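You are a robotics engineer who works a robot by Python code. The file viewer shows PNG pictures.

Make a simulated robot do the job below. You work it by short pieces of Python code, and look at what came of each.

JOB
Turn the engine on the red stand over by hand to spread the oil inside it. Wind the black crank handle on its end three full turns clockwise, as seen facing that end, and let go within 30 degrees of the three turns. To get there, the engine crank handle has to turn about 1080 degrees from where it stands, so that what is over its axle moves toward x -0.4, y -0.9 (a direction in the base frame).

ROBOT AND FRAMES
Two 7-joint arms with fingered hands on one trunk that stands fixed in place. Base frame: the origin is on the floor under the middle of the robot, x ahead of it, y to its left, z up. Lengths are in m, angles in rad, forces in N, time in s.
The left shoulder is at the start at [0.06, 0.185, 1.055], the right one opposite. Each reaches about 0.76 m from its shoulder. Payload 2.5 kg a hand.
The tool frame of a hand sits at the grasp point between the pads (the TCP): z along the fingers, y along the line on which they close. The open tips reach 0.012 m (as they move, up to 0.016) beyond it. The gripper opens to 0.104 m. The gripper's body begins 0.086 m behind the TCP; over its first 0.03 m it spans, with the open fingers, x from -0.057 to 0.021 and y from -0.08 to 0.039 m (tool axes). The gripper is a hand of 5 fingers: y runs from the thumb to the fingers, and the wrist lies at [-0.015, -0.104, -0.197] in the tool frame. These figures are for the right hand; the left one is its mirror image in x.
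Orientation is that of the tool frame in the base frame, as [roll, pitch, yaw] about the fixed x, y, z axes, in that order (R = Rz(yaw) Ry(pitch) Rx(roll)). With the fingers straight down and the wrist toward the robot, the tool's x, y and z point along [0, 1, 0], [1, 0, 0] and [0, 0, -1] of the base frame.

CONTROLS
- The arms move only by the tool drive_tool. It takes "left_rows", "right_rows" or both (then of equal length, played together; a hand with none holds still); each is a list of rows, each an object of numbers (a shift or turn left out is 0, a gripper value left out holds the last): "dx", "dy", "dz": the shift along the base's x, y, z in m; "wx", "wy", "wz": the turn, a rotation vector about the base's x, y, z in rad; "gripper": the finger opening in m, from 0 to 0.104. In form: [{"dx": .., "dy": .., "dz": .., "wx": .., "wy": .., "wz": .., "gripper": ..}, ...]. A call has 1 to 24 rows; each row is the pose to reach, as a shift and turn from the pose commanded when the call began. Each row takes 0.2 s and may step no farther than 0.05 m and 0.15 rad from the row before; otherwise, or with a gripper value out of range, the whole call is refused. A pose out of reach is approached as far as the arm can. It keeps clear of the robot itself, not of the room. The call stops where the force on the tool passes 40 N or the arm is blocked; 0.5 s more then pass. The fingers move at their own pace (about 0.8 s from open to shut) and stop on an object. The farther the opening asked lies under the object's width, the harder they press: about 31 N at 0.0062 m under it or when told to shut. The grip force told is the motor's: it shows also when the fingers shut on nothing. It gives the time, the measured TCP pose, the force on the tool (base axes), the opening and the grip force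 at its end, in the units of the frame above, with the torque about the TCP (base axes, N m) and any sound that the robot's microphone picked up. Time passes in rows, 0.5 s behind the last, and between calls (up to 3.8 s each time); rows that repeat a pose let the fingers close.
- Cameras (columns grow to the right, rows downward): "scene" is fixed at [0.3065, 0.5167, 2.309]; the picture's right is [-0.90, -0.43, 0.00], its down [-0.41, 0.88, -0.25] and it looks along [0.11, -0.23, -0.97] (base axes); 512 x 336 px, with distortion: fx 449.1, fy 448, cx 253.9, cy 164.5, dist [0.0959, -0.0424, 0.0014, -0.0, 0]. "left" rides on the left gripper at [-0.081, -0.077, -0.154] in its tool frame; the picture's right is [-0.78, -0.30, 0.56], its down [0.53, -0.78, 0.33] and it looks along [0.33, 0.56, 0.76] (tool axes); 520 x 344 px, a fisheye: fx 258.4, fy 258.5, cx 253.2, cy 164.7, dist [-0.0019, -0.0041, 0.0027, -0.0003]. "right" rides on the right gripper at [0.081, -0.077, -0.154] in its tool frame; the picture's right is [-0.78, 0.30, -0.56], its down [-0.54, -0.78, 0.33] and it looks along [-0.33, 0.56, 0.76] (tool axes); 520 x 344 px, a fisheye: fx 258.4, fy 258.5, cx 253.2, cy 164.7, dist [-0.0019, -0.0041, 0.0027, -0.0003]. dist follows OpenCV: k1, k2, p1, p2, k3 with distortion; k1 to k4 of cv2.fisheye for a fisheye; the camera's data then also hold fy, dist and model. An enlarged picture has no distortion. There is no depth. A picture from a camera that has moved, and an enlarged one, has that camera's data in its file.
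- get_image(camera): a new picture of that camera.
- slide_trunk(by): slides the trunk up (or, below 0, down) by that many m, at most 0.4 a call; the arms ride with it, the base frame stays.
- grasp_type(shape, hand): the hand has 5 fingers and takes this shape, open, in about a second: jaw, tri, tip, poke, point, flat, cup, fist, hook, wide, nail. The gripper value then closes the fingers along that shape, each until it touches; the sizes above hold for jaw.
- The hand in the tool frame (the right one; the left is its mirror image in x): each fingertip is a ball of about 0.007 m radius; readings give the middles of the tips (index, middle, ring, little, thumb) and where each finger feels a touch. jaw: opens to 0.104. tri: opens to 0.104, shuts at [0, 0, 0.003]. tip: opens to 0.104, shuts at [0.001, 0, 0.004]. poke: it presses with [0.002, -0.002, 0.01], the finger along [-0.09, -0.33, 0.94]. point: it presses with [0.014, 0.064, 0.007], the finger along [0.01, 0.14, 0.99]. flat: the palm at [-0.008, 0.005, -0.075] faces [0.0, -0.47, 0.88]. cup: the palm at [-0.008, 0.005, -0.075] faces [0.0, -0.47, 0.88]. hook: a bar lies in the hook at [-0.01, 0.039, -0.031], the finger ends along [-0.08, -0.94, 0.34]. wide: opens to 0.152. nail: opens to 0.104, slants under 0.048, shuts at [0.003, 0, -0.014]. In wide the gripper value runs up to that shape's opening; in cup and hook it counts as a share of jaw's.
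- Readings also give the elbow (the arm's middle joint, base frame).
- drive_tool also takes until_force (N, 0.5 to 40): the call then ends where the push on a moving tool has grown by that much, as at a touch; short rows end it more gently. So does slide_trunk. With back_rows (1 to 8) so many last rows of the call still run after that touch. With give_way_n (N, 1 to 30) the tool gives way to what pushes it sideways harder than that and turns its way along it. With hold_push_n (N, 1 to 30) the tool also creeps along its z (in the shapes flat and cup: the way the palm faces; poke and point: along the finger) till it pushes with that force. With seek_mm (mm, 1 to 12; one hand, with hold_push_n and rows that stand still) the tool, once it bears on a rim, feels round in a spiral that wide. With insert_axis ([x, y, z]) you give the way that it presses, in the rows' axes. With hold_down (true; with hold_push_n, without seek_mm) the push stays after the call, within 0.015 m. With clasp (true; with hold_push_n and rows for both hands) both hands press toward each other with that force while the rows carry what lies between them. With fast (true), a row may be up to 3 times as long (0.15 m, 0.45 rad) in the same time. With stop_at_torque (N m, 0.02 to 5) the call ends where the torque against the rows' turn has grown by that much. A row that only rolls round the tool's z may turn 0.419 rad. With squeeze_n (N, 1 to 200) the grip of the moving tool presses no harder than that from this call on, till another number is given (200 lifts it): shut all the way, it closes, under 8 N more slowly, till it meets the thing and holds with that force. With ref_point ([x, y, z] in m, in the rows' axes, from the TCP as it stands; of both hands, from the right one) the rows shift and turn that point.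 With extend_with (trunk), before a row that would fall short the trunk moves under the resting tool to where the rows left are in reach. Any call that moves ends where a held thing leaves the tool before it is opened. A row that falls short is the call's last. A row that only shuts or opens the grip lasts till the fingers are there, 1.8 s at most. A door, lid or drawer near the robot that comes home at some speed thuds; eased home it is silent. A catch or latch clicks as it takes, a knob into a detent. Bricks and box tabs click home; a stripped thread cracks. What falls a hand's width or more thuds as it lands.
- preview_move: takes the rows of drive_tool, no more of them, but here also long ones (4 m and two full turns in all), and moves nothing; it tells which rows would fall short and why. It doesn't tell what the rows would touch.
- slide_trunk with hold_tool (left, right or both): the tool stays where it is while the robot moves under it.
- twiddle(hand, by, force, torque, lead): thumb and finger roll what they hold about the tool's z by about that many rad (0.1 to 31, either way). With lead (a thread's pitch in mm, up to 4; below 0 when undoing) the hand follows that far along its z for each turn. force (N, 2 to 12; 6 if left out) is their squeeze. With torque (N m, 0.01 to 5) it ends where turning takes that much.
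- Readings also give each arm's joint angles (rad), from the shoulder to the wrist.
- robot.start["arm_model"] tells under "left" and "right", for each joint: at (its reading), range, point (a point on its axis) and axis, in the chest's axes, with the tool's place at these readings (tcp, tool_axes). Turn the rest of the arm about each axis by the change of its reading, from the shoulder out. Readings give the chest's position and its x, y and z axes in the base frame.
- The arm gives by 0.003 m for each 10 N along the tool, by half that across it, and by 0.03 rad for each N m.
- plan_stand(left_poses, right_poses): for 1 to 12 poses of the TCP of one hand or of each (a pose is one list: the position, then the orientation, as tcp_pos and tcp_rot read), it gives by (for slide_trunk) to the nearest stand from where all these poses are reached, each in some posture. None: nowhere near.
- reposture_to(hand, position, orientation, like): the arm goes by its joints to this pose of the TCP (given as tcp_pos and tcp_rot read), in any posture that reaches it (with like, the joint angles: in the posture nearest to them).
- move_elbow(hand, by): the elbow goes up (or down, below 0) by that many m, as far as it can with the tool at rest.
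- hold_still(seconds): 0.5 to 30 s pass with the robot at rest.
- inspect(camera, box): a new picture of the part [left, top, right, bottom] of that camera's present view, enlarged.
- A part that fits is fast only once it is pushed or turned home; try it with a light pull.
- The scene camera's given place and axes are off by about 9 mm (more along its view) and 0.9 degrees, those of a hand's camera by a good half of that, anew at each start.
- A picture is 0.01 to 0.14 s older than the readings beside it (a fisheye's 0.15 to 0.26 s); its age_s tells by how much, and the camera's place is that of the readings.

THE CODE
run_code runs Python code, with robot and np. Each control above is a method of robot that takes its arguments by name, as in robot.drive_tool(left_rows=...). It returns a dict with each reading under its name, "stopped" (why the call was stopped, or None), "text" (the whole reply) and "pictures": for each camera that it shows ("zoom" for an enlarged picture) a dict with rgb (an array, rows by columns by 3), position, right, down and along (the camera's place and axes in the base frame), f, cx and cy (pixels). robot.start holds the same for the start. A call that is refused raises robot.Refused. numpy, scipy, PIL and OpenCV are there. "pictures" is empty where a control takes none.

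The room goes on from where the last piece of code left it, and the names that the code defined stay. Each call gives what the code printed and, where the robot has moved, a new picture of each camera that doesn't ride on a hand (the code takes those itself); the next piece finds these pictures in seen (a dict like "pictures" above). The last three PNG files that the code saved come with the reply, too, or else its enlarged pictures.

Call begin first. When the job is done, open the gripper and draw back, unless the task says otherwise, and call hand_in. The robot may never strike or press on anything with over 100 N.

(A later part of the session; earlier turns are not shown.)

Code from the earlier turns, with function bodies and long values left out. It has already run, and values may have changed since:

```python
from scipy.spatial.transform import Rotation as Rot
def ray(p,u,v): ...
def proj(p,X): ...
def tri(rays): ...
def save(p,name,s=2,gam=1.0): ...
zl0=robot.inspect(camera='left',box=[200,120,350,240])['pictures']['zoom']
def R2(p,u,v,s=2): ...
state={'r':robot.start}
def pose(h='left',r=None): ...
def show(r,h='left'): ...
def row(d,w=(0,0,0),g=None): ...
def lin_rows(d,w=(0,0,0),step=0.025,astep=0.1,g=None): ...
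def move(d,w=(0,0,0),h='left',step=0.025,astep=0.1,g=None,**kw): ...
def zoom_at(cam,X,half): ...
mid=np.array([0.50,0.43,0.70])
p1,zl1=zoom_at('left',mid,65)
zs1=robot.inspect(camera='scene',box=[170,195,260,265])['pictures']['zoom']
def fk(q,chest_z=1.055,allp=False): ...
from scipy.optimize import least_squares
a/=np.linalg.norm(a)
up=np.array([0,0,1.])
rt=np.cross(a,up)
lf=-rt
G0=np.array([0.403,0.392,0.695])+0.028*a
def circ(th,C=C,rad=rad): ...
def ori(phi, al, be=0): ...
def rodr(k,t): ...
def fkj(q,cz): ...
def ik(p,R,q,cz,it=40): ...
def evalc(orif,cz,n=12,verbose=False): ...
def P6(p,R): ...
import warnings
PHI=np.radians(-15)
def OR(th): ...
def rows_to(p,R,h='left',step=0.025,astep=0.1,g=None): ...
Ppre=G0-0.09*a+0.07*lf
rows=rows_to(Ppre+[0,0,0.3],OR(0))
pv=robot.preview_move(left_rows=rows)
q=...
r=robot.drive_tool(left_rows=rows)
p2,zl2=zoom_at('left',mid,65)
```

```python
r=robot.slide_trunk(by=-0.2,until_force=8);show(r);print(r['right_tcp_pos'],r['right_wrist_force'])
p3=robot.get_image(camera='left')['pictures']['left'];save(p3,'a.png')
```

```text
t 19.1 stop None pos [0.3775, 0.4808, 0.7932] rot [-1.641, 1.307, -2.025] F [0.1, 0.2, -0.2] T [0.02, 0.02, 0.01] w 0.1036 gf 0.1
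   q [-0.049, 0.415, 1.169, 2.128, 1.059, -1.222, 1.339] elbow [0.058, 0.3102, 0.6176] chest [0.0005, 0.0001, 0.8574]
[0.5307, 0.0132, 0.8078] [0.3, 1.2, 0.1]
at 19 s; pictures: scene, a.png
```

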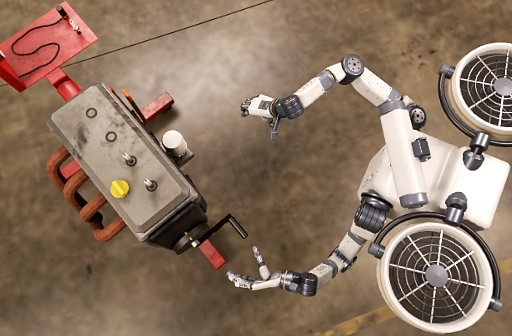

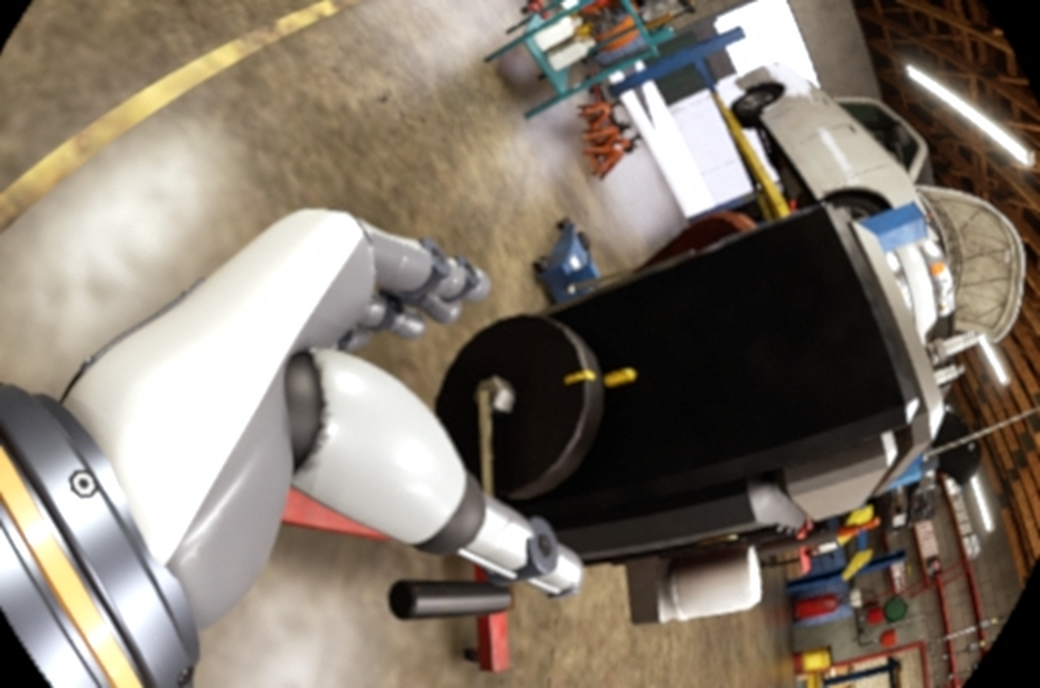

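```python
zl3a=robot.inspect(camera='left',box=[200,140,330,270])['pictures']['zoom'];save(zl3a,'a.png',2,0.6)
zl3b=robot.inspect(camera='left',box=[180,250,270,340])['pictures']['zoom'];save(zl3b,'b.png',2,0.6)
r=robot.slide_trunk(by=-0.1,until_force=8);show(r);print(r['right_tcp_pos'],r['right_wrist_force'])
p4=robot.get_image(camera='left')['pictures']['left'];save(p4,'c.png')
```

```text
t 25.9 stop None pos [0.3762, 0.4794, 0.6939] rot [-1.641, 1.307, -2.023] F [-0.9, 0.0, -0.1] T [0.0, -0.01, 0.02] w 0.1036 gf 0.1
   q [-0.044, 0.422, 1.171, 2.131, 1.058, -1.232, 1.347] elbow [0.0566, 0.3144, 0.517] chest [0.0004, 0.0005, 0.7558]
[0.5305, 0.0127, 0.7082] [0.4, 0.5, 0.2]
at 26 s; pictures: scene, a.png, b.png, c.png
```

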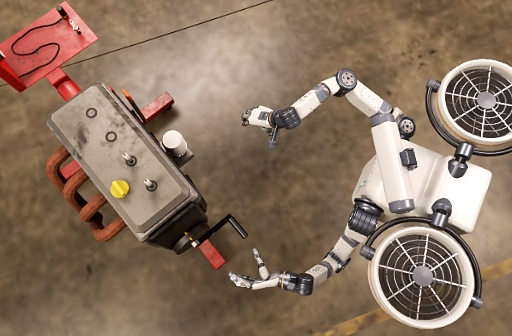

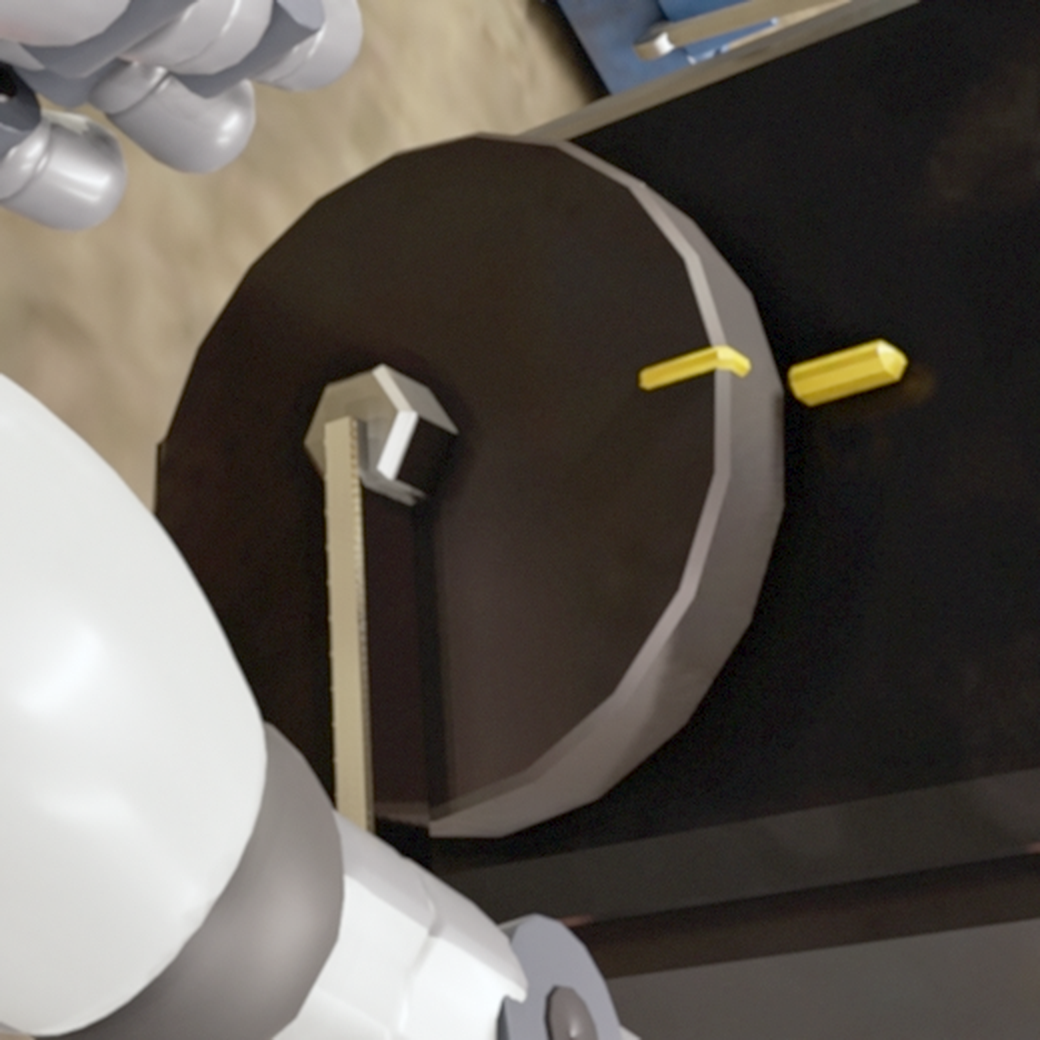

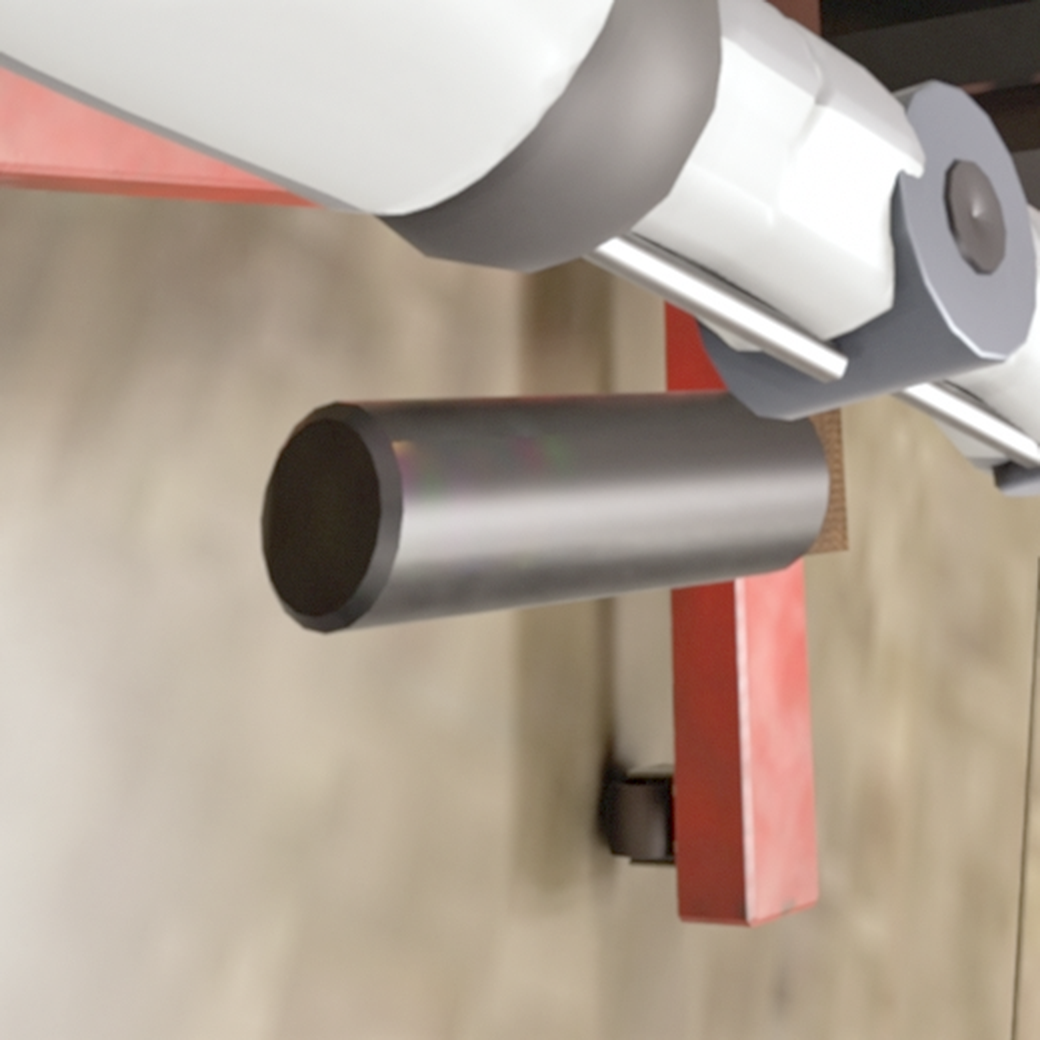

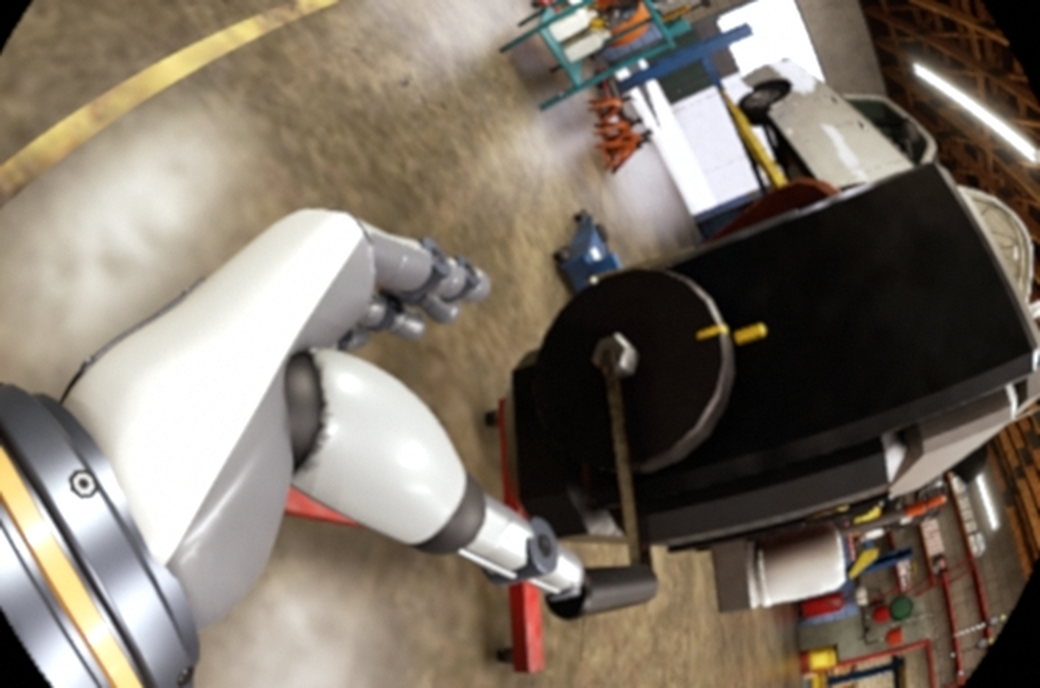

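```python
zl4a=robot.inspect(camera='left',box=[255,120,385,250])['pictures']['zoom'];save(zl4a,'a.png',2,0.6)
rows=rows_to(G0-0.075*a,OR(0));print(robot.preview_move(left_rows=rows)['text'])
r=robot.drive_tool(left_rows=rows,until_force=6);show(r)
p5,zl5=zoom_at('left',G0,50);save(zl5,'b.png',2,0.6)
_,zl5a=zoom_at('left',np.array([0.55,0.49,0.70]),60);save(zl5a,'c.png',2,0.6)
```

```text
every row is in reach
left fingertips at the last pose, as now bent (base frame): [[0.386, 0.466, 0.686], [0.385, 0.463, 0.669], [0.38, 0.461, 0.652], [0.36, 0.462, 0.639], [0.343, 0.36, 0.71]]
t 29.1 stop None pos [0.3614, 0.4153, 0.6973] rot [-1.628, 1.306, -1.999] F [0.4, 0.6, 0.2] T [0.0, -0.02, -0.02] w 0.1036 gf 0.1
   q [-0.099, 0.26, 1.155, 2.426, 0.976, -1.281, 1.471] elbow [0.0442, 0.2734, 0.4963] chest [0.0004, 0.0005, 0.7559]
at 29 s; pictures: scene, a.png, b.png, c.png
```

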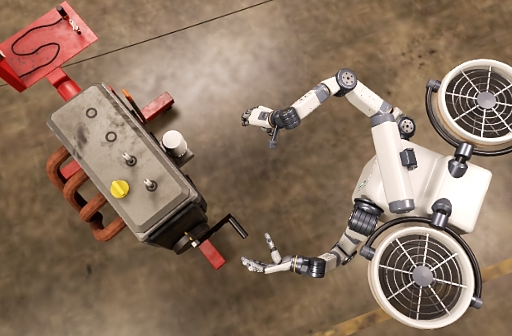

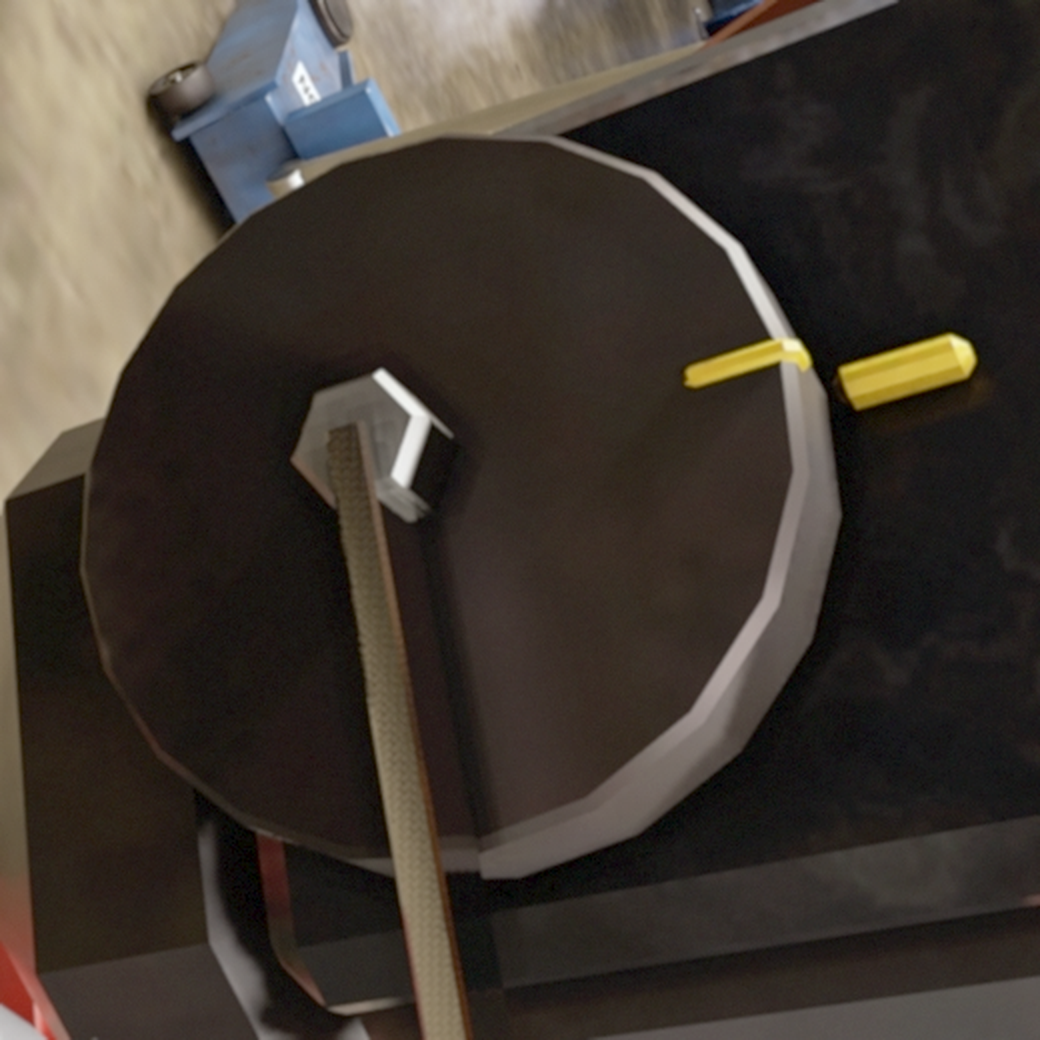

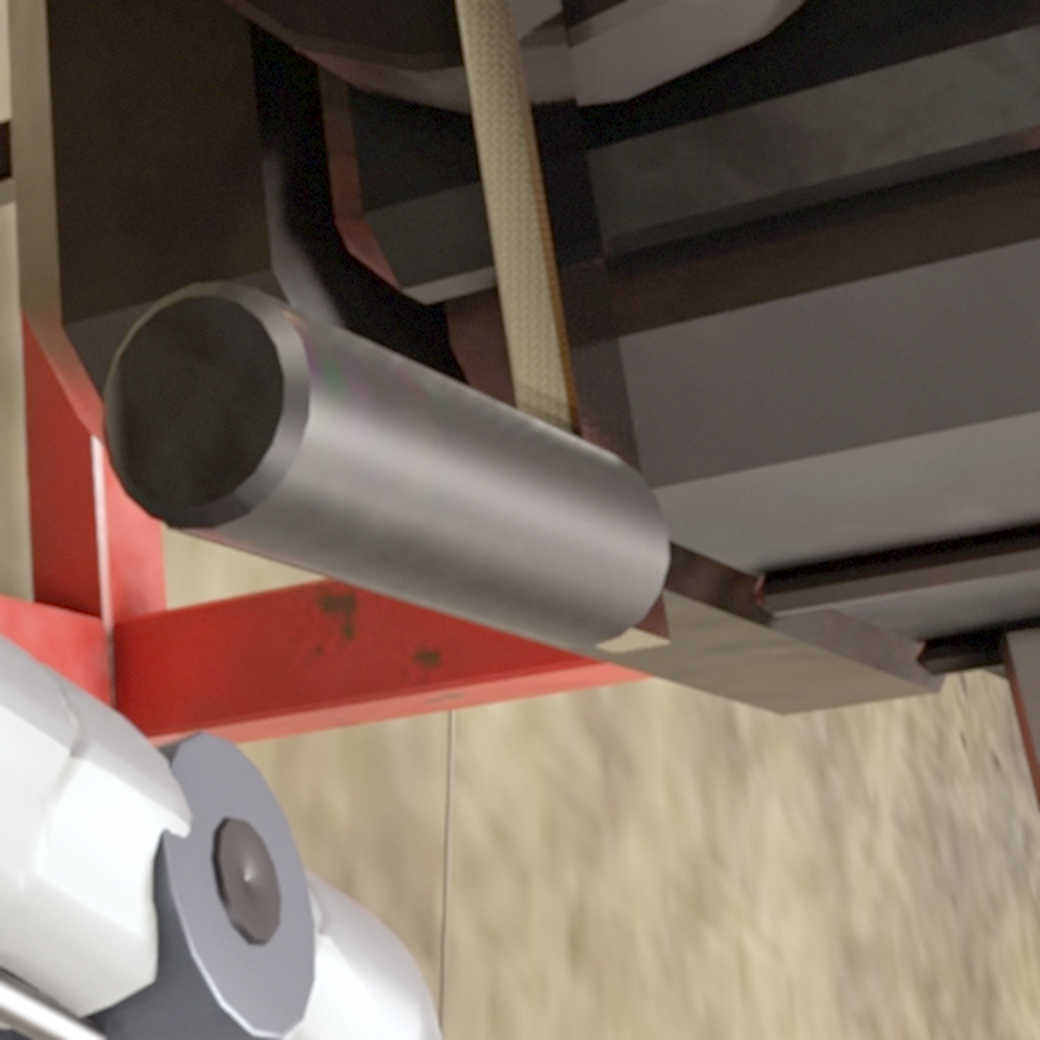

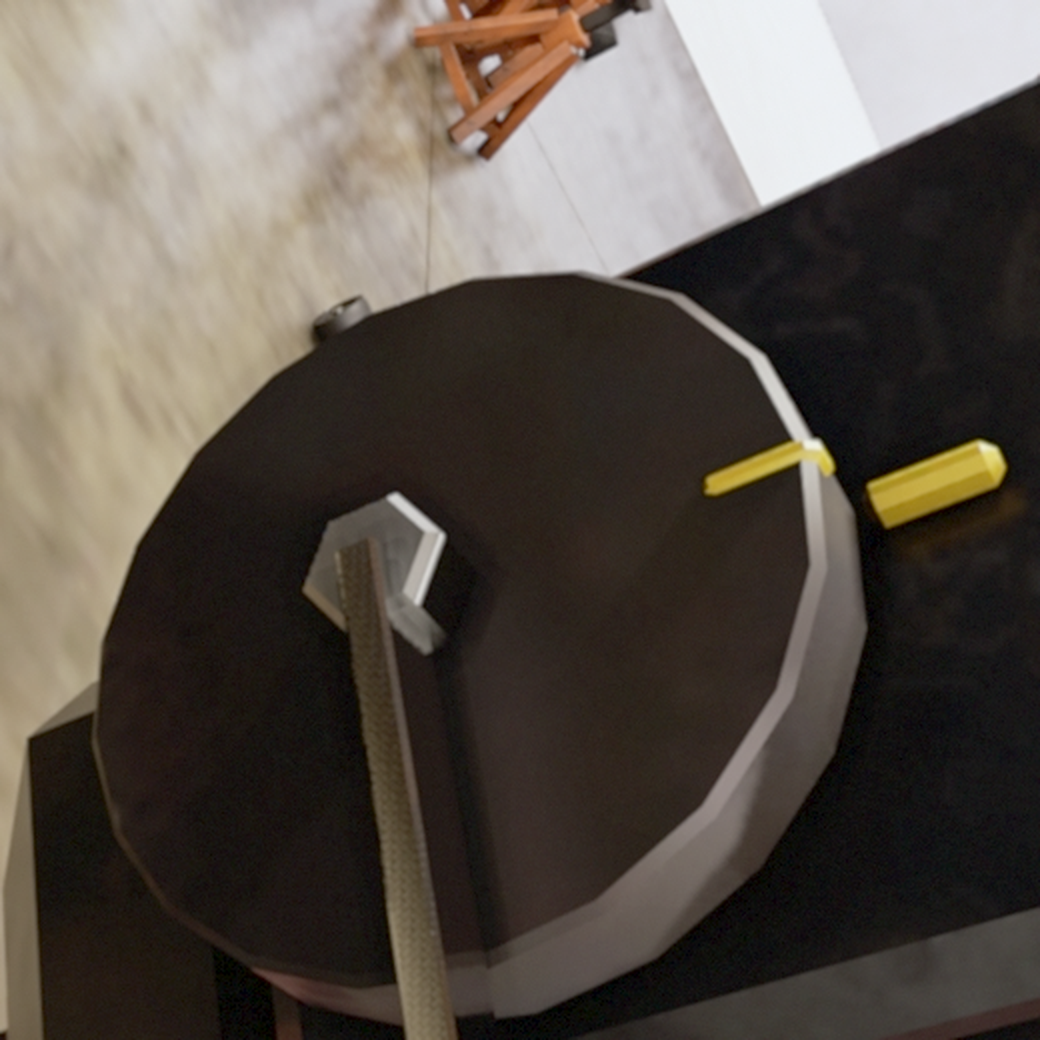

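```python
obs={
 'gend':[(zl0,798,767),(zl1,805,780),(zl3b,321,518),(zl5,196,401),(zs1,808,401)],
 'corner':[(zl0,814,360),(zl1,806,379),(zl2,651,728),(zl3b,848,549),(zl5,669,638),(zs1,650,176)],
 'armin':[(zl1,241,607),(zl3a,340,421),(zl4a,343,429),(zl5a,354,546),(zs1,357,488)],
 'ytip':[(zl1,137,436),(zl3a,642,380),(zl4a,686,377),(zl5a,707,486)],
 'ptr':[(zl1,56,262),(zl3a,893,358),(zl4a,963,356),(zl5a,993,462),(zs1,234,361)],
 'hexv':[(zl1,216,567),(zl3a,408,413),(zl4a,422,417),(zl5a,438,535)],
}
def corr(p,c):
    B=np.c_[p['right'],p['down'],p['along']]
    B2=B@Rot.from_rotvec(c[3:]).as_matrix()
    o=dict(p);o['position']=p['position']+B@c[:3];o['right'],o['down'],o['along']=B2.T
    return o
keys=list(obs)
def isS(p):return p['position'][2]>2
def res(x,verbose=False):
    cl,cs=x[:6],x[6:12];out=[cl[:3]/0.004,cl[3:]/0.006,cs[:3]/0.009,cs[3:]/0.012]
    for i,k in enumerate(keys):
        X=x[12+3*i:15+3*i];ee=[]
        for p,u,v in obs[k]:
            pc=corr(p,cs if isS(p) else cl);o,d=R2(pc,u,v)
            e=np.cross(X-o,d);out.append(e/0.0008);ee.append(round(np.linalg.norm(e)*1000,1))
        if verbose:print(k,X.round(4),ee)
    return np.concatenate(out)
x0=np.r_[np.zeros(12),np.concatenate([tri([R2(*o) for o in obs[k]])[0] for k in keys])]
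res(x0,True)
s=least_squares(res,x0);res(s.x,True);print(s.x[:12].round(4))
cov=np.linalg.inv(s.jac.T@s.jac);print(np.sqrt(np.diag(cov)).round(4))
CL,CS=s.x[:6],s.x[6:12]
pts={k:s.x[12+3*i:15+3*i] for i,k in enumerate(keys)}
for k in keys:
    d=pts[k]-pts['armin'];print(k,'ax %.4f rt %.4f up %.4f'%(d@a,d@rt,d[2]))
```

```text
gend [0.4036 0.3945 0.6805] [np.float64(5.1), np.float64(5.8), np.float64(3.3), np.float64(2.9), np.float64(8.2)]
corner [0.4936 0.3422 0.6862] [np.float64(5.8), np.float64(5.9), np.float64(1.3), np.float64(3.1), np.float64(2.8), np.float64(7.5)]
armin [0.5386 0.4967 0.685 ] [np.float64(9.2), np.float64(2.9), np.float64(3.5), np.float64(2.8), np.float64(5.1)]
ytip [0.5761 0.4891 0.7364] [np.float64(4.3), np.float64(2.7), np.float64(2.5), np.float64(2.0)]
ptr [0.5846 0.4763 0.7838] [np.float64(9.7), np.float64(3.2), np.float64(3.6), np.float64(2.5), np.float64(5.2)]
hexv [0.5605 0.4968 0.6905] [np.float64(4.3), np.float64(3.2), np.float64(2.4), np.float64(2.0)]
gend [0.4045 0.3939 0.6793] [np.float64(0.8), np.float64(0.4), np.float64(0.4), np.float64(0.8), np.float64(0.3)]
corner [0.4952 0.3408 0.6838] [np.float64(0.8), np.float64(0.4), np.float64(1.5), np.float64(0.3), np.float64(0.8), np.float64(0.8)]
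armin [0.5455 0.4947 0.6808] [np.float64(0.6), np.float64(0.6), np.float64(1.3), np.float64(0.8), np.float64(0.5)]
ytip [0.5677 0.4849 0.738 ] [np.float64(0.3), np.float64(0.4), np.float64(1.4), np.float64(1.0)]
ptr [0.5913 0.4737 0.7806] [np.float64(1.2), np.float64(0.9), np.float64(1.3), np.float64(0.8), np.float64(0.3)]
hexv [0.5517 0.4925 0.6939] [np.float64(0.2), np.float64(0.8), np.float64(1.3), np.float64(1.1)]
[ 0.002   0.004   0.0029 -0.0012  0.0003  0.0033 -0.0021 -0.0032 -0.0095
  0.0008 -0.002   0.0107]
[0.0017 0.0014 0.0038 0.003  0.0035 0.0025 0.008  0.0077 0.0069 0.0047
 0.0051 0.0054 0.003  0.0015 0.0025 0.0031 0.0015 0.0024 0.0032 0.0016
 0.0024 0.0034 0.0015 0.0023 0.0032 0.0015 0.0023 0.0034 0.0015 0.0024]
gend ax -0.0836 rt 0.1519 up -0.0015
corner ax 0.0211 rt 0.1606 up 0.0030
armin ax 0.0000 rt 0.0000 up 0.0000
ytip ax 0.0242 rt -0.0007 up 0.0572
ptr ax 0.0504 rt -0.0008 up 0.0999
hexv ax 0.0066 rt -0.0006 up 0.0131
at 29 s; pictures: none, as the robot has not moved
```

```python
def ldir(p,A,B):
    pc=corr(p,CS if isS(p) else CL);d1=R2(pc,*A)[1];d2=R2(pc,*B)[1];n=np.cross(d1,d2);n/=np.linalg.norm(n)
    d=np.cross(n,up);s_=np.linalg.norm(d);d/=s_
    if d[0]<0:d=-d
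    o=pc['position']
    return round(np.degrees(np.arctan2(d[1],d[0])),2),round(s_,2),round(float((pts['gend']-o)@n),4)
print(np.degrees(np.arctan2(a[1],a[0])))
for nm,p,A,B in [('leg0',zl0,(810,0),(855,905)),('leg0r',zl0,(918,0),(984,915)),('leg1',zl1,(679,510),(716,1039)),
  ('h0',zl0,(738,440),(749,760)),('h1l',zl1,(724,465),(751,775)),('h1r',zl1,(826,450),(858,768)),('h2t',zl2,(367,657),(610,647)),('h2b',zl2,(275,772),(605,739)),
  ('h3t',zl3b,(350,402),(735,392)),('h3b',zl3b,(330,632),(790,568)),('h5t',zl5,(250,288),(610,451)),('h5b',zl5,(180,529),(590,645)),
  ('legS',zs1,(442,422),(615,634)),('hS',zs1,(680,206),(827,381)),('hS2',zs1,(636,245),(784,419)),('arm1',zl1,(490,470),(806,379)),('armS',zs1,(350,428),(650,176))]:
    print(nm,ldir(p,A,B))
```

```text
-25.59142414243233
leg0 (np.float64(-24.8), np.float64(0.95), 0.011)
leg0r (np.float64(-25.05), np.float64(0.97), 0.0395)
leg1 (np.float64(-25.1), np.float64(0.97), -0.0237)
h0 (np.float64(-24.45), np.float64(0.93), -0.0124)
h1l (np.float64(-24.83), np.float64(0.97), -0.0119)
h1r (np.float64(-25.34), np.float64(0.98), 0.0109)
h2t (np.float64(-25.3), np.float64(1.0), 0.0109)
h2b (np.float64(-25.08), np.float64(1.0), -0.0125)
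h3t (np.float64(-25.05), np.float64(1.0), 0.012)
h3b (np.float64(-24.84), np.float64(1.0), -0.0118)
h5t (np.float64(-24.62), np.float64(0.83), 0.0115)
h5b (np.float64(-24.26), np.float64(0.92), -0.0128)
legS (np.float64(-24.98), np.float64(1.0), -0.1105)
hS (np.float64(-25.0), np.float64(1.0), 0.0106)
hS2 (np.float64(-24.5), np.float64(1.0), -0.011)
arm1 (np.float64(64.71), np.float64(0.81), 0.0875)
armS (np.float64(65.11), np.float64(0.99), 0.104)
at 29 s; pictures: none, as the robot has not moved
```

```python
yaw=np.radians(-25.0);a=np.array([np.cos(yaw),np.sin(yaw),0]);rt=np.cross(a,up);lf=-rt
for k in keys:
    d=pts[k]-pts['armin'];print(k,'ax %.4f rt %.4f up %.4f'%(d@a,d@rt,d[2]))
E=pts['gend'].copy();E[2]=0.680
rad=0.15;DEP=0.030
G0=E+DEP*a;C=G0-rad*rt
def circ(th): return C+rad*(np.cos(th)*rt-np.sin(th)*up)
r=robot.grasp_type(shape='tri',hand='left');show(r);print(r['left_fingertips'])
def path_rows(poses,g=None,base=None):
    p0,R0_=base or pose()
    return [row(p-p0,(Rot.from_matrix(R)*R0_.inv()).as_rotvec(),g) for p,R in poses]
ths=np.arange(0,24)*2*np.pi/23
pv=robot.preview_move(left_rows=path_rows([(circ(t),OR(t)) for t in ths]));print(pv['text']);print(pv.keys())
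p=robot.get_image(camera='left')['pictures']['left'];save(p,'a.png')
```

```text
gend ax -0.0852 rt 0.1510 up -0.0015
corner ax 0.0194 rt 0.1608 up 0.0030
armin ax 0.0000 rt 0.0000 up 0.0000
ytip ax 0.0242 rt -0.0005 up 0.0572
ptr ax 0.0504 rt -0.0003 up 0.0999
hexv ax 0.0066 rt -0.0006 up 0.0131
t 30.0 stop None pos [0.3614, 0.4154, 0.6975] rot [-1.632, 1.308, -2.004] F [-0.7, -0.6, 0.5] T [-0.04, 0.02, -0.01] w 0.102 gf 0.0
   q [-0.099, 0.26, 1.157, 2.426, 0.977, -1.281, 1.471] elbow [0.0442, 0.2734, 0.4963] chest [0.0004, 0.0005, 0.7559]
[[-0.0093, 0.0583, 0.0028], [0.0091, 0.059, 0.0038], [0.0246, -0.0071, -0.0523], [0.037, -0.0095, -0.0576], [-0.0006, -0.0597, 0.0023]]
every row is in reach
left fingertips at the last pose, as now bent (base frame): [[0.456, 0.433, 0.671], [0.455, 0.429, 0.653], [0.379, 0.386, 0.656], [0.372, 0.383, 0.645], [0.414, 0.325, 0.692]]
dict_keys(['stopped', 'text', 'every row is in reach', 'left fingertips at the last pose, as now bent (base frame)', 'pictures'])
at 30 s; pictures: scene, a.png
```

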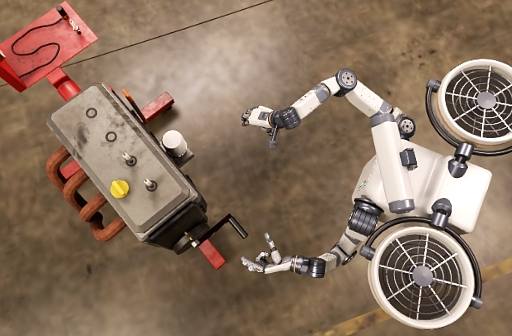

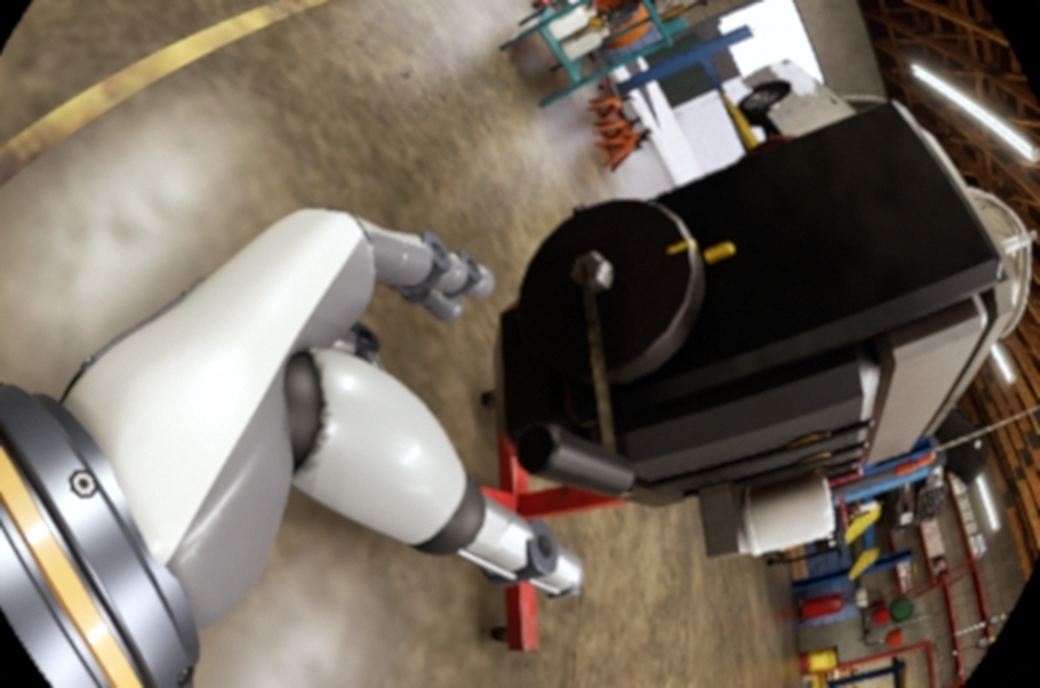

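```python
rad=0.1505;C=G0-rad*rt
p0,R0_=pose();Pa=G0-0.06*a
rows=path_rows([(p0+(Pa-p0)*0.5,OR(0)),(Pa,OR(0))]+[(G0-s_*a,OR(0)) for s_ in (0.045,0.03,0.015,0.0)],g=0.07)
r=robot.drive_tool(left_rows=rows,until_force=5);show(r);print(r['left_fingertips']);print('target',G0)
p6,zl6=zoom_at('left',G0,70);save(p6,'a.png');save(zl6,'b.png',2,0.6)
zs=robot.inspect(camera='scene',box=[190,195,290,270])['pictures']['zoom'];save(zs,'c.png',2,0.6)
print('pred end',2*proj(corr(zl6,CL),E),'tcp',2*proj(corr(zl6,CL),pose()[0]))
```

```text
t 33.8 stop None pos [0.4325, 0.3804, 0.678] rot [-1.644, 1.312, -2.009] F [0.6, 0.0, 0.8] T [0.01, 0.01, 0.0] w 0.0703 gf 0.0
   q [0.005, 0.211, 0.787, 2.381, 0.607, -1.154, 1.559] elbow [0.0732, 0.2552, 0.493] chest [0.0004, 0.0005, 0.7558]
[[-0.0091, 0.0425, 0.003], [0.0094, 0.042, 0.0042], [0.0248, -0.0068, -0.0551], [0.0359, -0.0079, -0.0607], [0.0, -0.0432, 0.0031]]
target [0.43169403 0.38117869 0.68      ]
pred end [312.99207176 363.24527782] tcp [492.73942695 461.31102607]
at 34 s; pictures: scene, a.png, b.png, c.png
```

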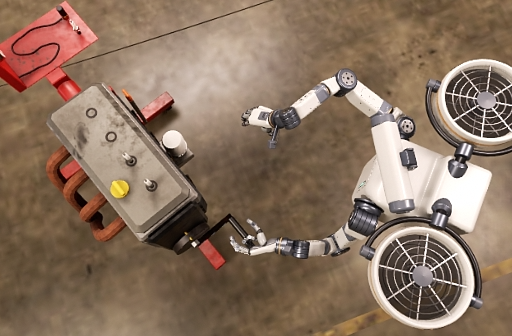

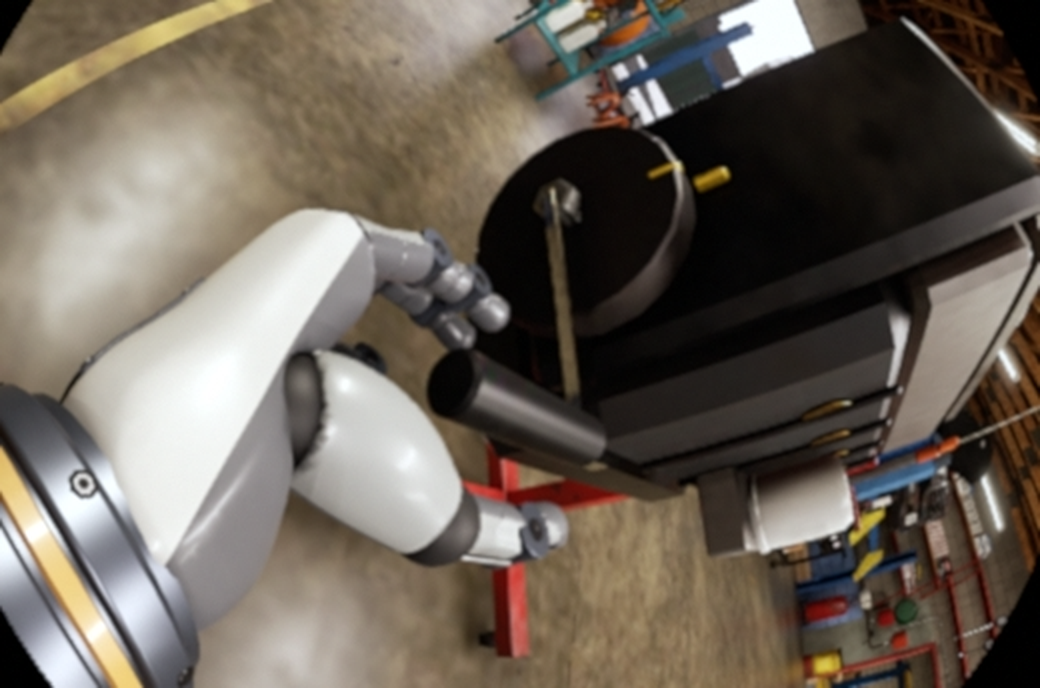

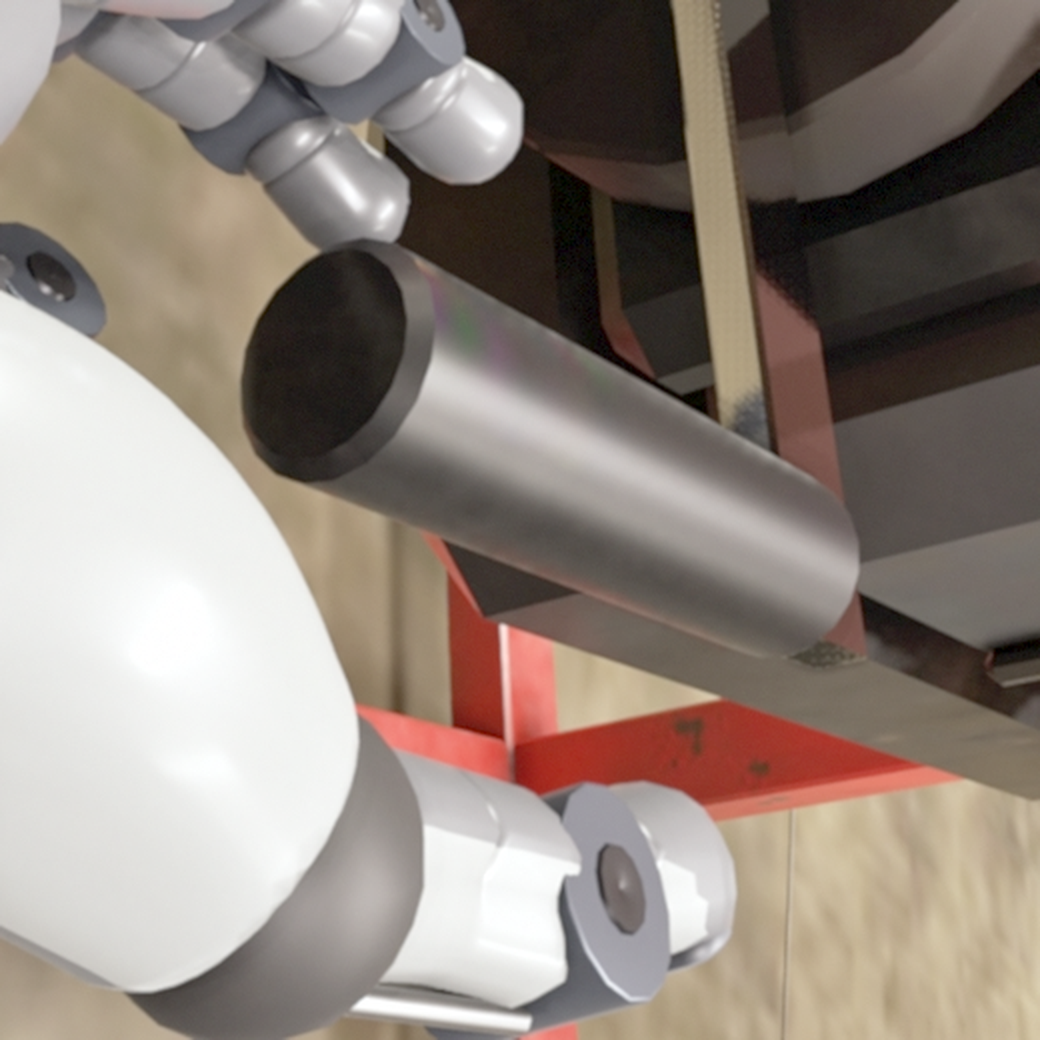

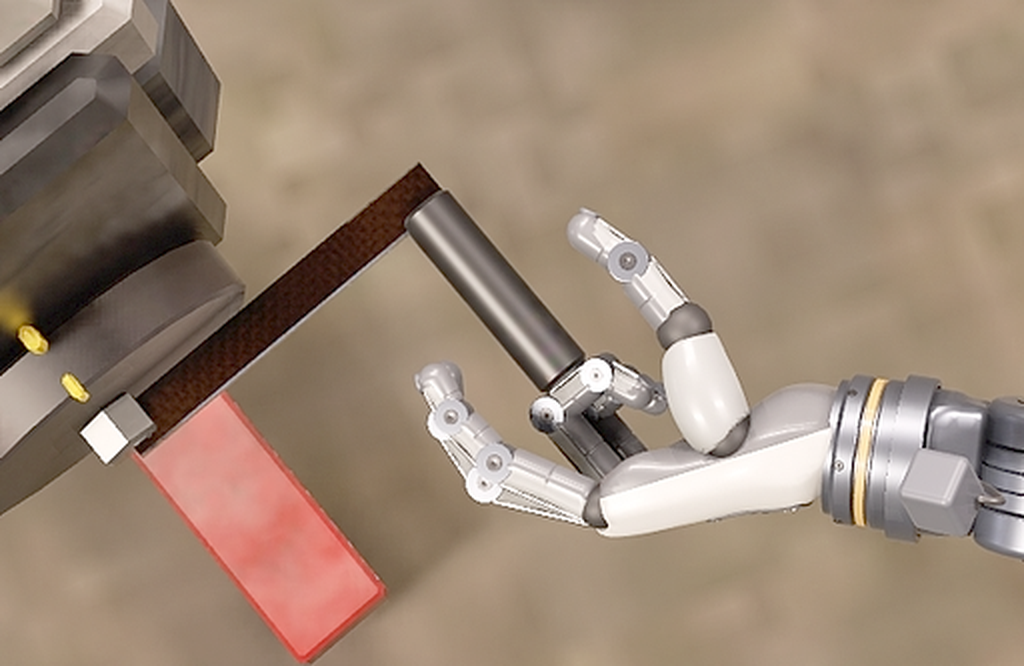

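```python
r=robot.drive_tool(left_rows=[row([0,0,0.003],g=0.04)]*2);show(r)
free0=pose()
r=robot.drive_tool(left_rows=[row([0,0,0],g=0.0)]*4,squeeze_n=10);show(r);print(r['text'])
p7,zl7=zoom_at('left',G0,70);save(zl7,'b.png',2,0.6)
zs=robot.inspect(camera='scene',box=[190,195,290,270])['pictures']['zoom'];save(zs,'c.png',2,0.6)
```

```text
t 34.6 stop None pos [0.4325, 0.3795, 0.6791] rot [-1.644, 1.312, -2.009] F [-0.5, -1.0, -0.8] T [-0.02, 0.03, -0.03] w 0.0416 gf 0.5
   q [0.01, 0.218, 0.787, 2.384, 0.606, -1.164, 1.566] elbow [0.0788, 0.2571, 0.4928] chest [0.0004, 0.0005, 0.7558]
t 36.5 stop None pos [0.4334, 0.381, 0.6793] rot [-1.65, 1.31, -2.014] F [1.4, 2.4, 0.4] T [-0.03, -0.01, 0.01] w 0.0178 gf 9.8
   q [0.01, 0.218, 0.787, 2.381, 0.606, -1.164, 1.566] elbow [0.0788, 0.2571, 0.4928] chest [0.0005, 0.0006, 0.7558]
clock: 36.5
left_tcp_pos: [0.4334, 0.381, 0.6793]
left_tcp_rot: [-1.65, 1.31, -2.014]
left_wrist_force: [1.4, 2.4, 0.4]
left_mean force: [0.83, 1.48, -0.04]
left_wrist_torque: [-0.03, -0.01, 0.01]
left_grip_width: 0.0178
left_grasp_force: 9.8
left_shape: tri
left_fingertips: [[-0.0102, 0.015, 0.0046], [0.009, 0.0144, 0.0042], [0.0253, -0.007, -0.063], [0.0368, -0.0063, -0.0683], [0.0006, -0.0165, 0.0017]]
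left_touch: [[-0.0065, 0.0111, 0.0038], [0.0064, 0.0098, 0.0045], -, -, [-0.0005, -0.0113, 0.0032]]
left_joint angles: [0.01, 0.218, 0.787, 2.381, 0.606, -1.164, 1.566]
left_elbow: [0.0788, 0.2571, 0.4928]
right_tcp_pos: [0.5306, 0.0129, 0.7077]
right_tcp_rot: [-3.141, -0.002, 1.572]
right_wrist_force: [-1.3, -0.7, -0.1]
right_mean force: [0.05, -0.18, -0.21]
right_wrist_torque: [0.0, -0.01, -0.07]
right_grip_width: 0.1034
right_grasp_force: 0.2
right_shape: jaw
right_fingertips: [[0.0061, 0.0571, 0.0034], [-0.0109, 0.0589, 0.0041], [-0.0279, 0.0595, -0.0004], [-0.0422, 0.0572, -0.0189], [-0.0004, -0.0601, 0.0023]]
right_joint angles: [1.85, 0.229, -1.412, 1.368, -1.934, 1.567, -2.03]
right_elbow: [0.316, -0.2273, 0.8291]
left joints allow a turn about the tool's z of: [6.283, -1.571]
trunk travel left (down, up): [-0.15, 0.79]
chest position: [0.0005, 0.0006, 0.7558]
chest axes: [[1.0, 0.0, -0.0002], [0.0, 1.0, -0.0002], [0.0002, 0.0002, 1.0]]
at 37 s; pictures: scene, b.png, c.png
```

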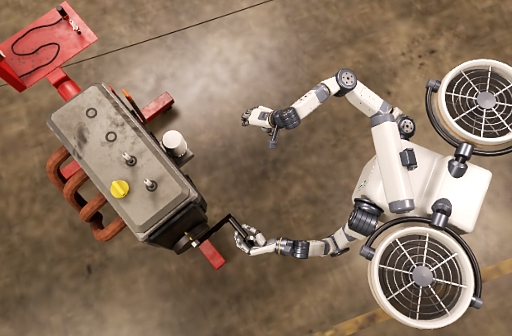

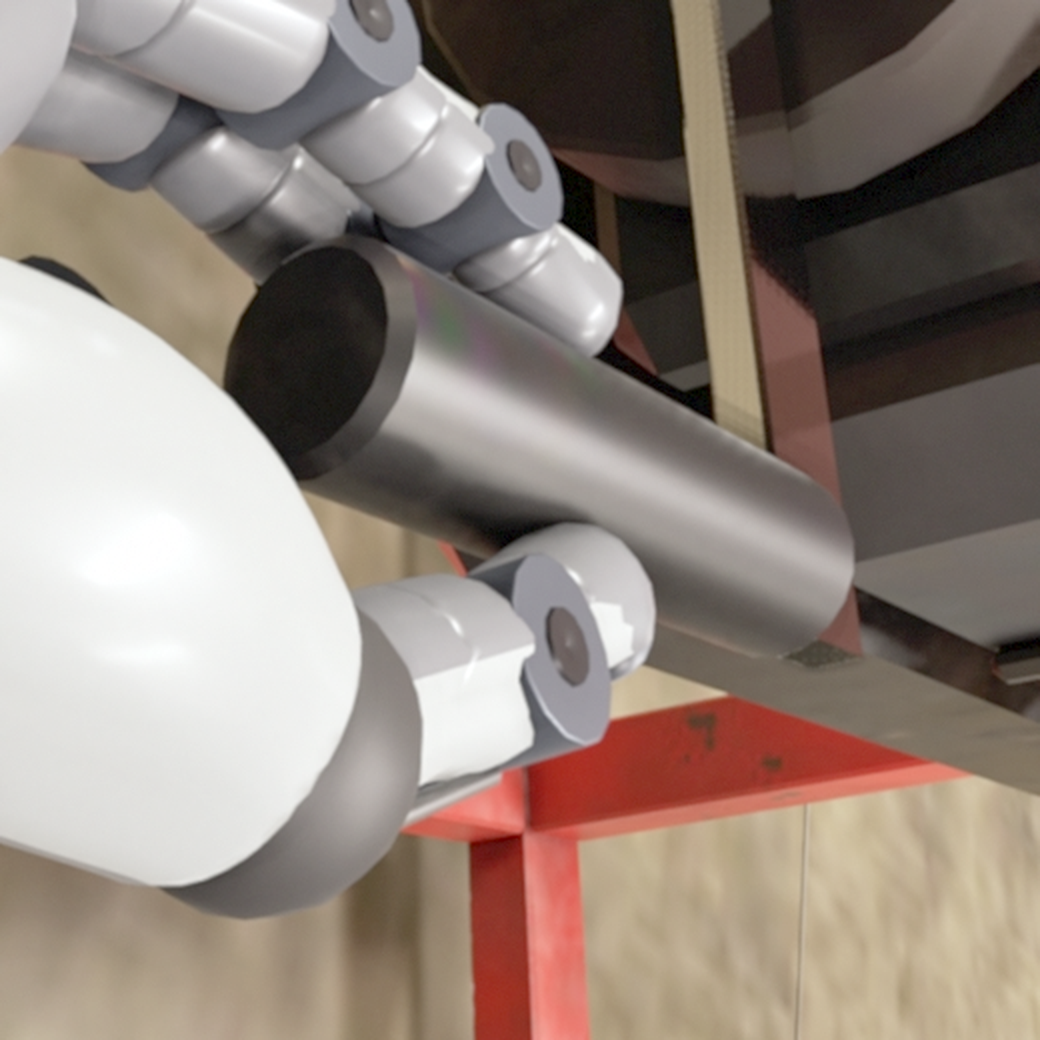

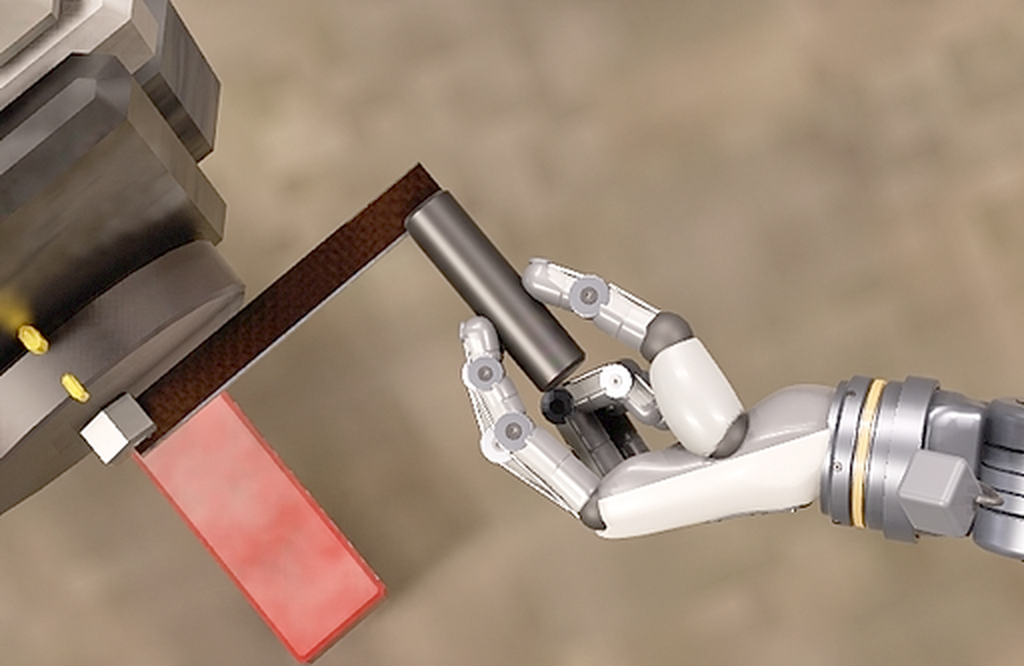

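```python
r=robot.drive_tool(left_rows=[row([0,0,0],g=0.0)]*3,squeeze_n=25);show(r);print(r['left_fingertips'],r['left_touch'],r['left_mean force'])
cp=np.array([0,0.0005,0.004])
st={'th':0.0};log=[]
def tcp_of(th): return circ(th)-OR(th)@cp
def report(r):
    p,R=pose('left',r);h=p+R.apply(cp);d=h-C;ang=np.arctan2(-d[2],d@rt)
    th=st['th'];ang=th+(ang-th+np.pi)%(2*np.pi)-np.pi
    er=np.cos(ang)*rt-np.sin(ang)*up;et=-np.sin(ang)*rt-np.cos(ang)*up
    F=np.array(r.get('left_mean force',r['left_wrist_force']));T=np.array(r['left_wrist_torque'])
    log.append((th,ang,h,F,T,r['left_fingertips'],r.get('left_touch')))
    print('cmd %.1f ang %.1f r %.4f ax %.4f | Ft %.1f Fr %.1f Fa %.1f | Ta %.2f |T| %.2f | w %.4f gf %.1f stop %s chest %.3f'%(np.degrees(th),np.degrees(ang),d@er,d@a,F@et,F@er,F@a,T@a,np.linalg.norm(T),r['left_grip_width'],r['left_grasp_force'],r['stopped'],r['chest position'][2]))
    print('    touch',r.get('left_touch'),'q',r['left_joint angles'])
    for l in r['text'].split('\n'):
        if 'sound' in l or 'short' in l or 'hear' in l: print('   ',l)
def turn(deg,step=5,hold=0,dshift=np.zeros(3),**kw):
    n=int(np.ceil(abs(deg)/step));t0=st['th'];ts=t0+np.radians(deg)*np.arange(1,n+1)/n
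    base=(tcp_of(t0),Rot.from_matrix(OR(t0)))
    rows=path_rows([(tcp_of(t)+dshift*(i+1)/n,OR(t)) for i,t in enumerate(ts)],base=base);rows+=[rows[-1]]*hold
    r=robot.drive_tool(left_rows=rows,**kw);state['r']=r;st['th']=ts[-1];report(r);return r
report(r)
r=turn(10,2.5,2)
if r['stopped'] is None and np.linalg.norm(r['left_wrist_force'])<20: r=turn(20,4,2)
p8=robot.get_image(camera='left')['pictures']['left'];save(p8,'a.png',2,0.7)
```

```text
t 37.3 stop None pos [0.4334, 0.3808, 0.6789] rot [-1.659, 1.307, -2.024] F [1.4, 2.2, -0.4] T [-0.08, 0.06, 0.02] w 0.0147 gf 25.2
   q [0.01, 0.218, 0.787, 2.381, 0.606, -1.164, 1.566] elbow [0.0788, 0.2571, 0.4928] chest [0.0005, 0.0006, 0.7558]
[[-0.0103, 0.014, 0.0038], [0.009, 0.0123, 0.0046], [0.0244, -0.0045, -0.0659], [0.0375, -0.0057, -0.0704], [-0.0007, -0.016, 0.0021]] [[-0.0084, 0.0096, 0.0034], [0.0066, 0.0099, 0.0038], None, None, [-0.0008, -0.011, 0.002]] [1.21, 2.72, 0.01]
cmd 0.0 ang 0.5 r 0.1494 ax 0.0057 | Ft 0.0 Fr -3.0 Fa -0.1 | Ta -0.10 |T| 0.10 | w 0.0147 gf 25.2 stop None chest 0.756
    touch [[-0.0084, 0.0096, 0.0034], [0.0066, 0.0099, 0.0038], None, None, [-0.0008, -0.011, 0.002]] q [0.01, 0.218, 0.787, 2.381, 0.606, -1.164, 1.566]
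cmd 10.0 ang 5.7 r 0.1530 ax 0.0059 | Ft -17.0 Fr 2.0 Fa -1.3 | Ta 0.07 |T| 0.07 | w 0.0109 gf 25.0 stop None chest 0.756
    touch [[-0.0094, 0.0128, 0.0056], [0.0043, 0.002, -0.0028], None, None, [-0.006, -0.0104, 0.0019]] q [-0.091, 0.209, 0.763, 2.356, 0.623, -1.009, 1.566]
cmd 30.0 ang 26.9 r 0.1511 ax 0.0056 | Ft -0.6 Fr -0.3 Fa 0.4 | Ta -0.02 |T| 0.02 | w 0.0000 gf 16.9 stop stopped in row 6 (left hand): the held thing left the tool; the commanded pose is now the measured one chest 0.756
    touch None q [-0.195, 0.204, 0.721, 2.217, 0.658, -0.801, 1.501]
at 40 s; pictures: scene, a.png
```

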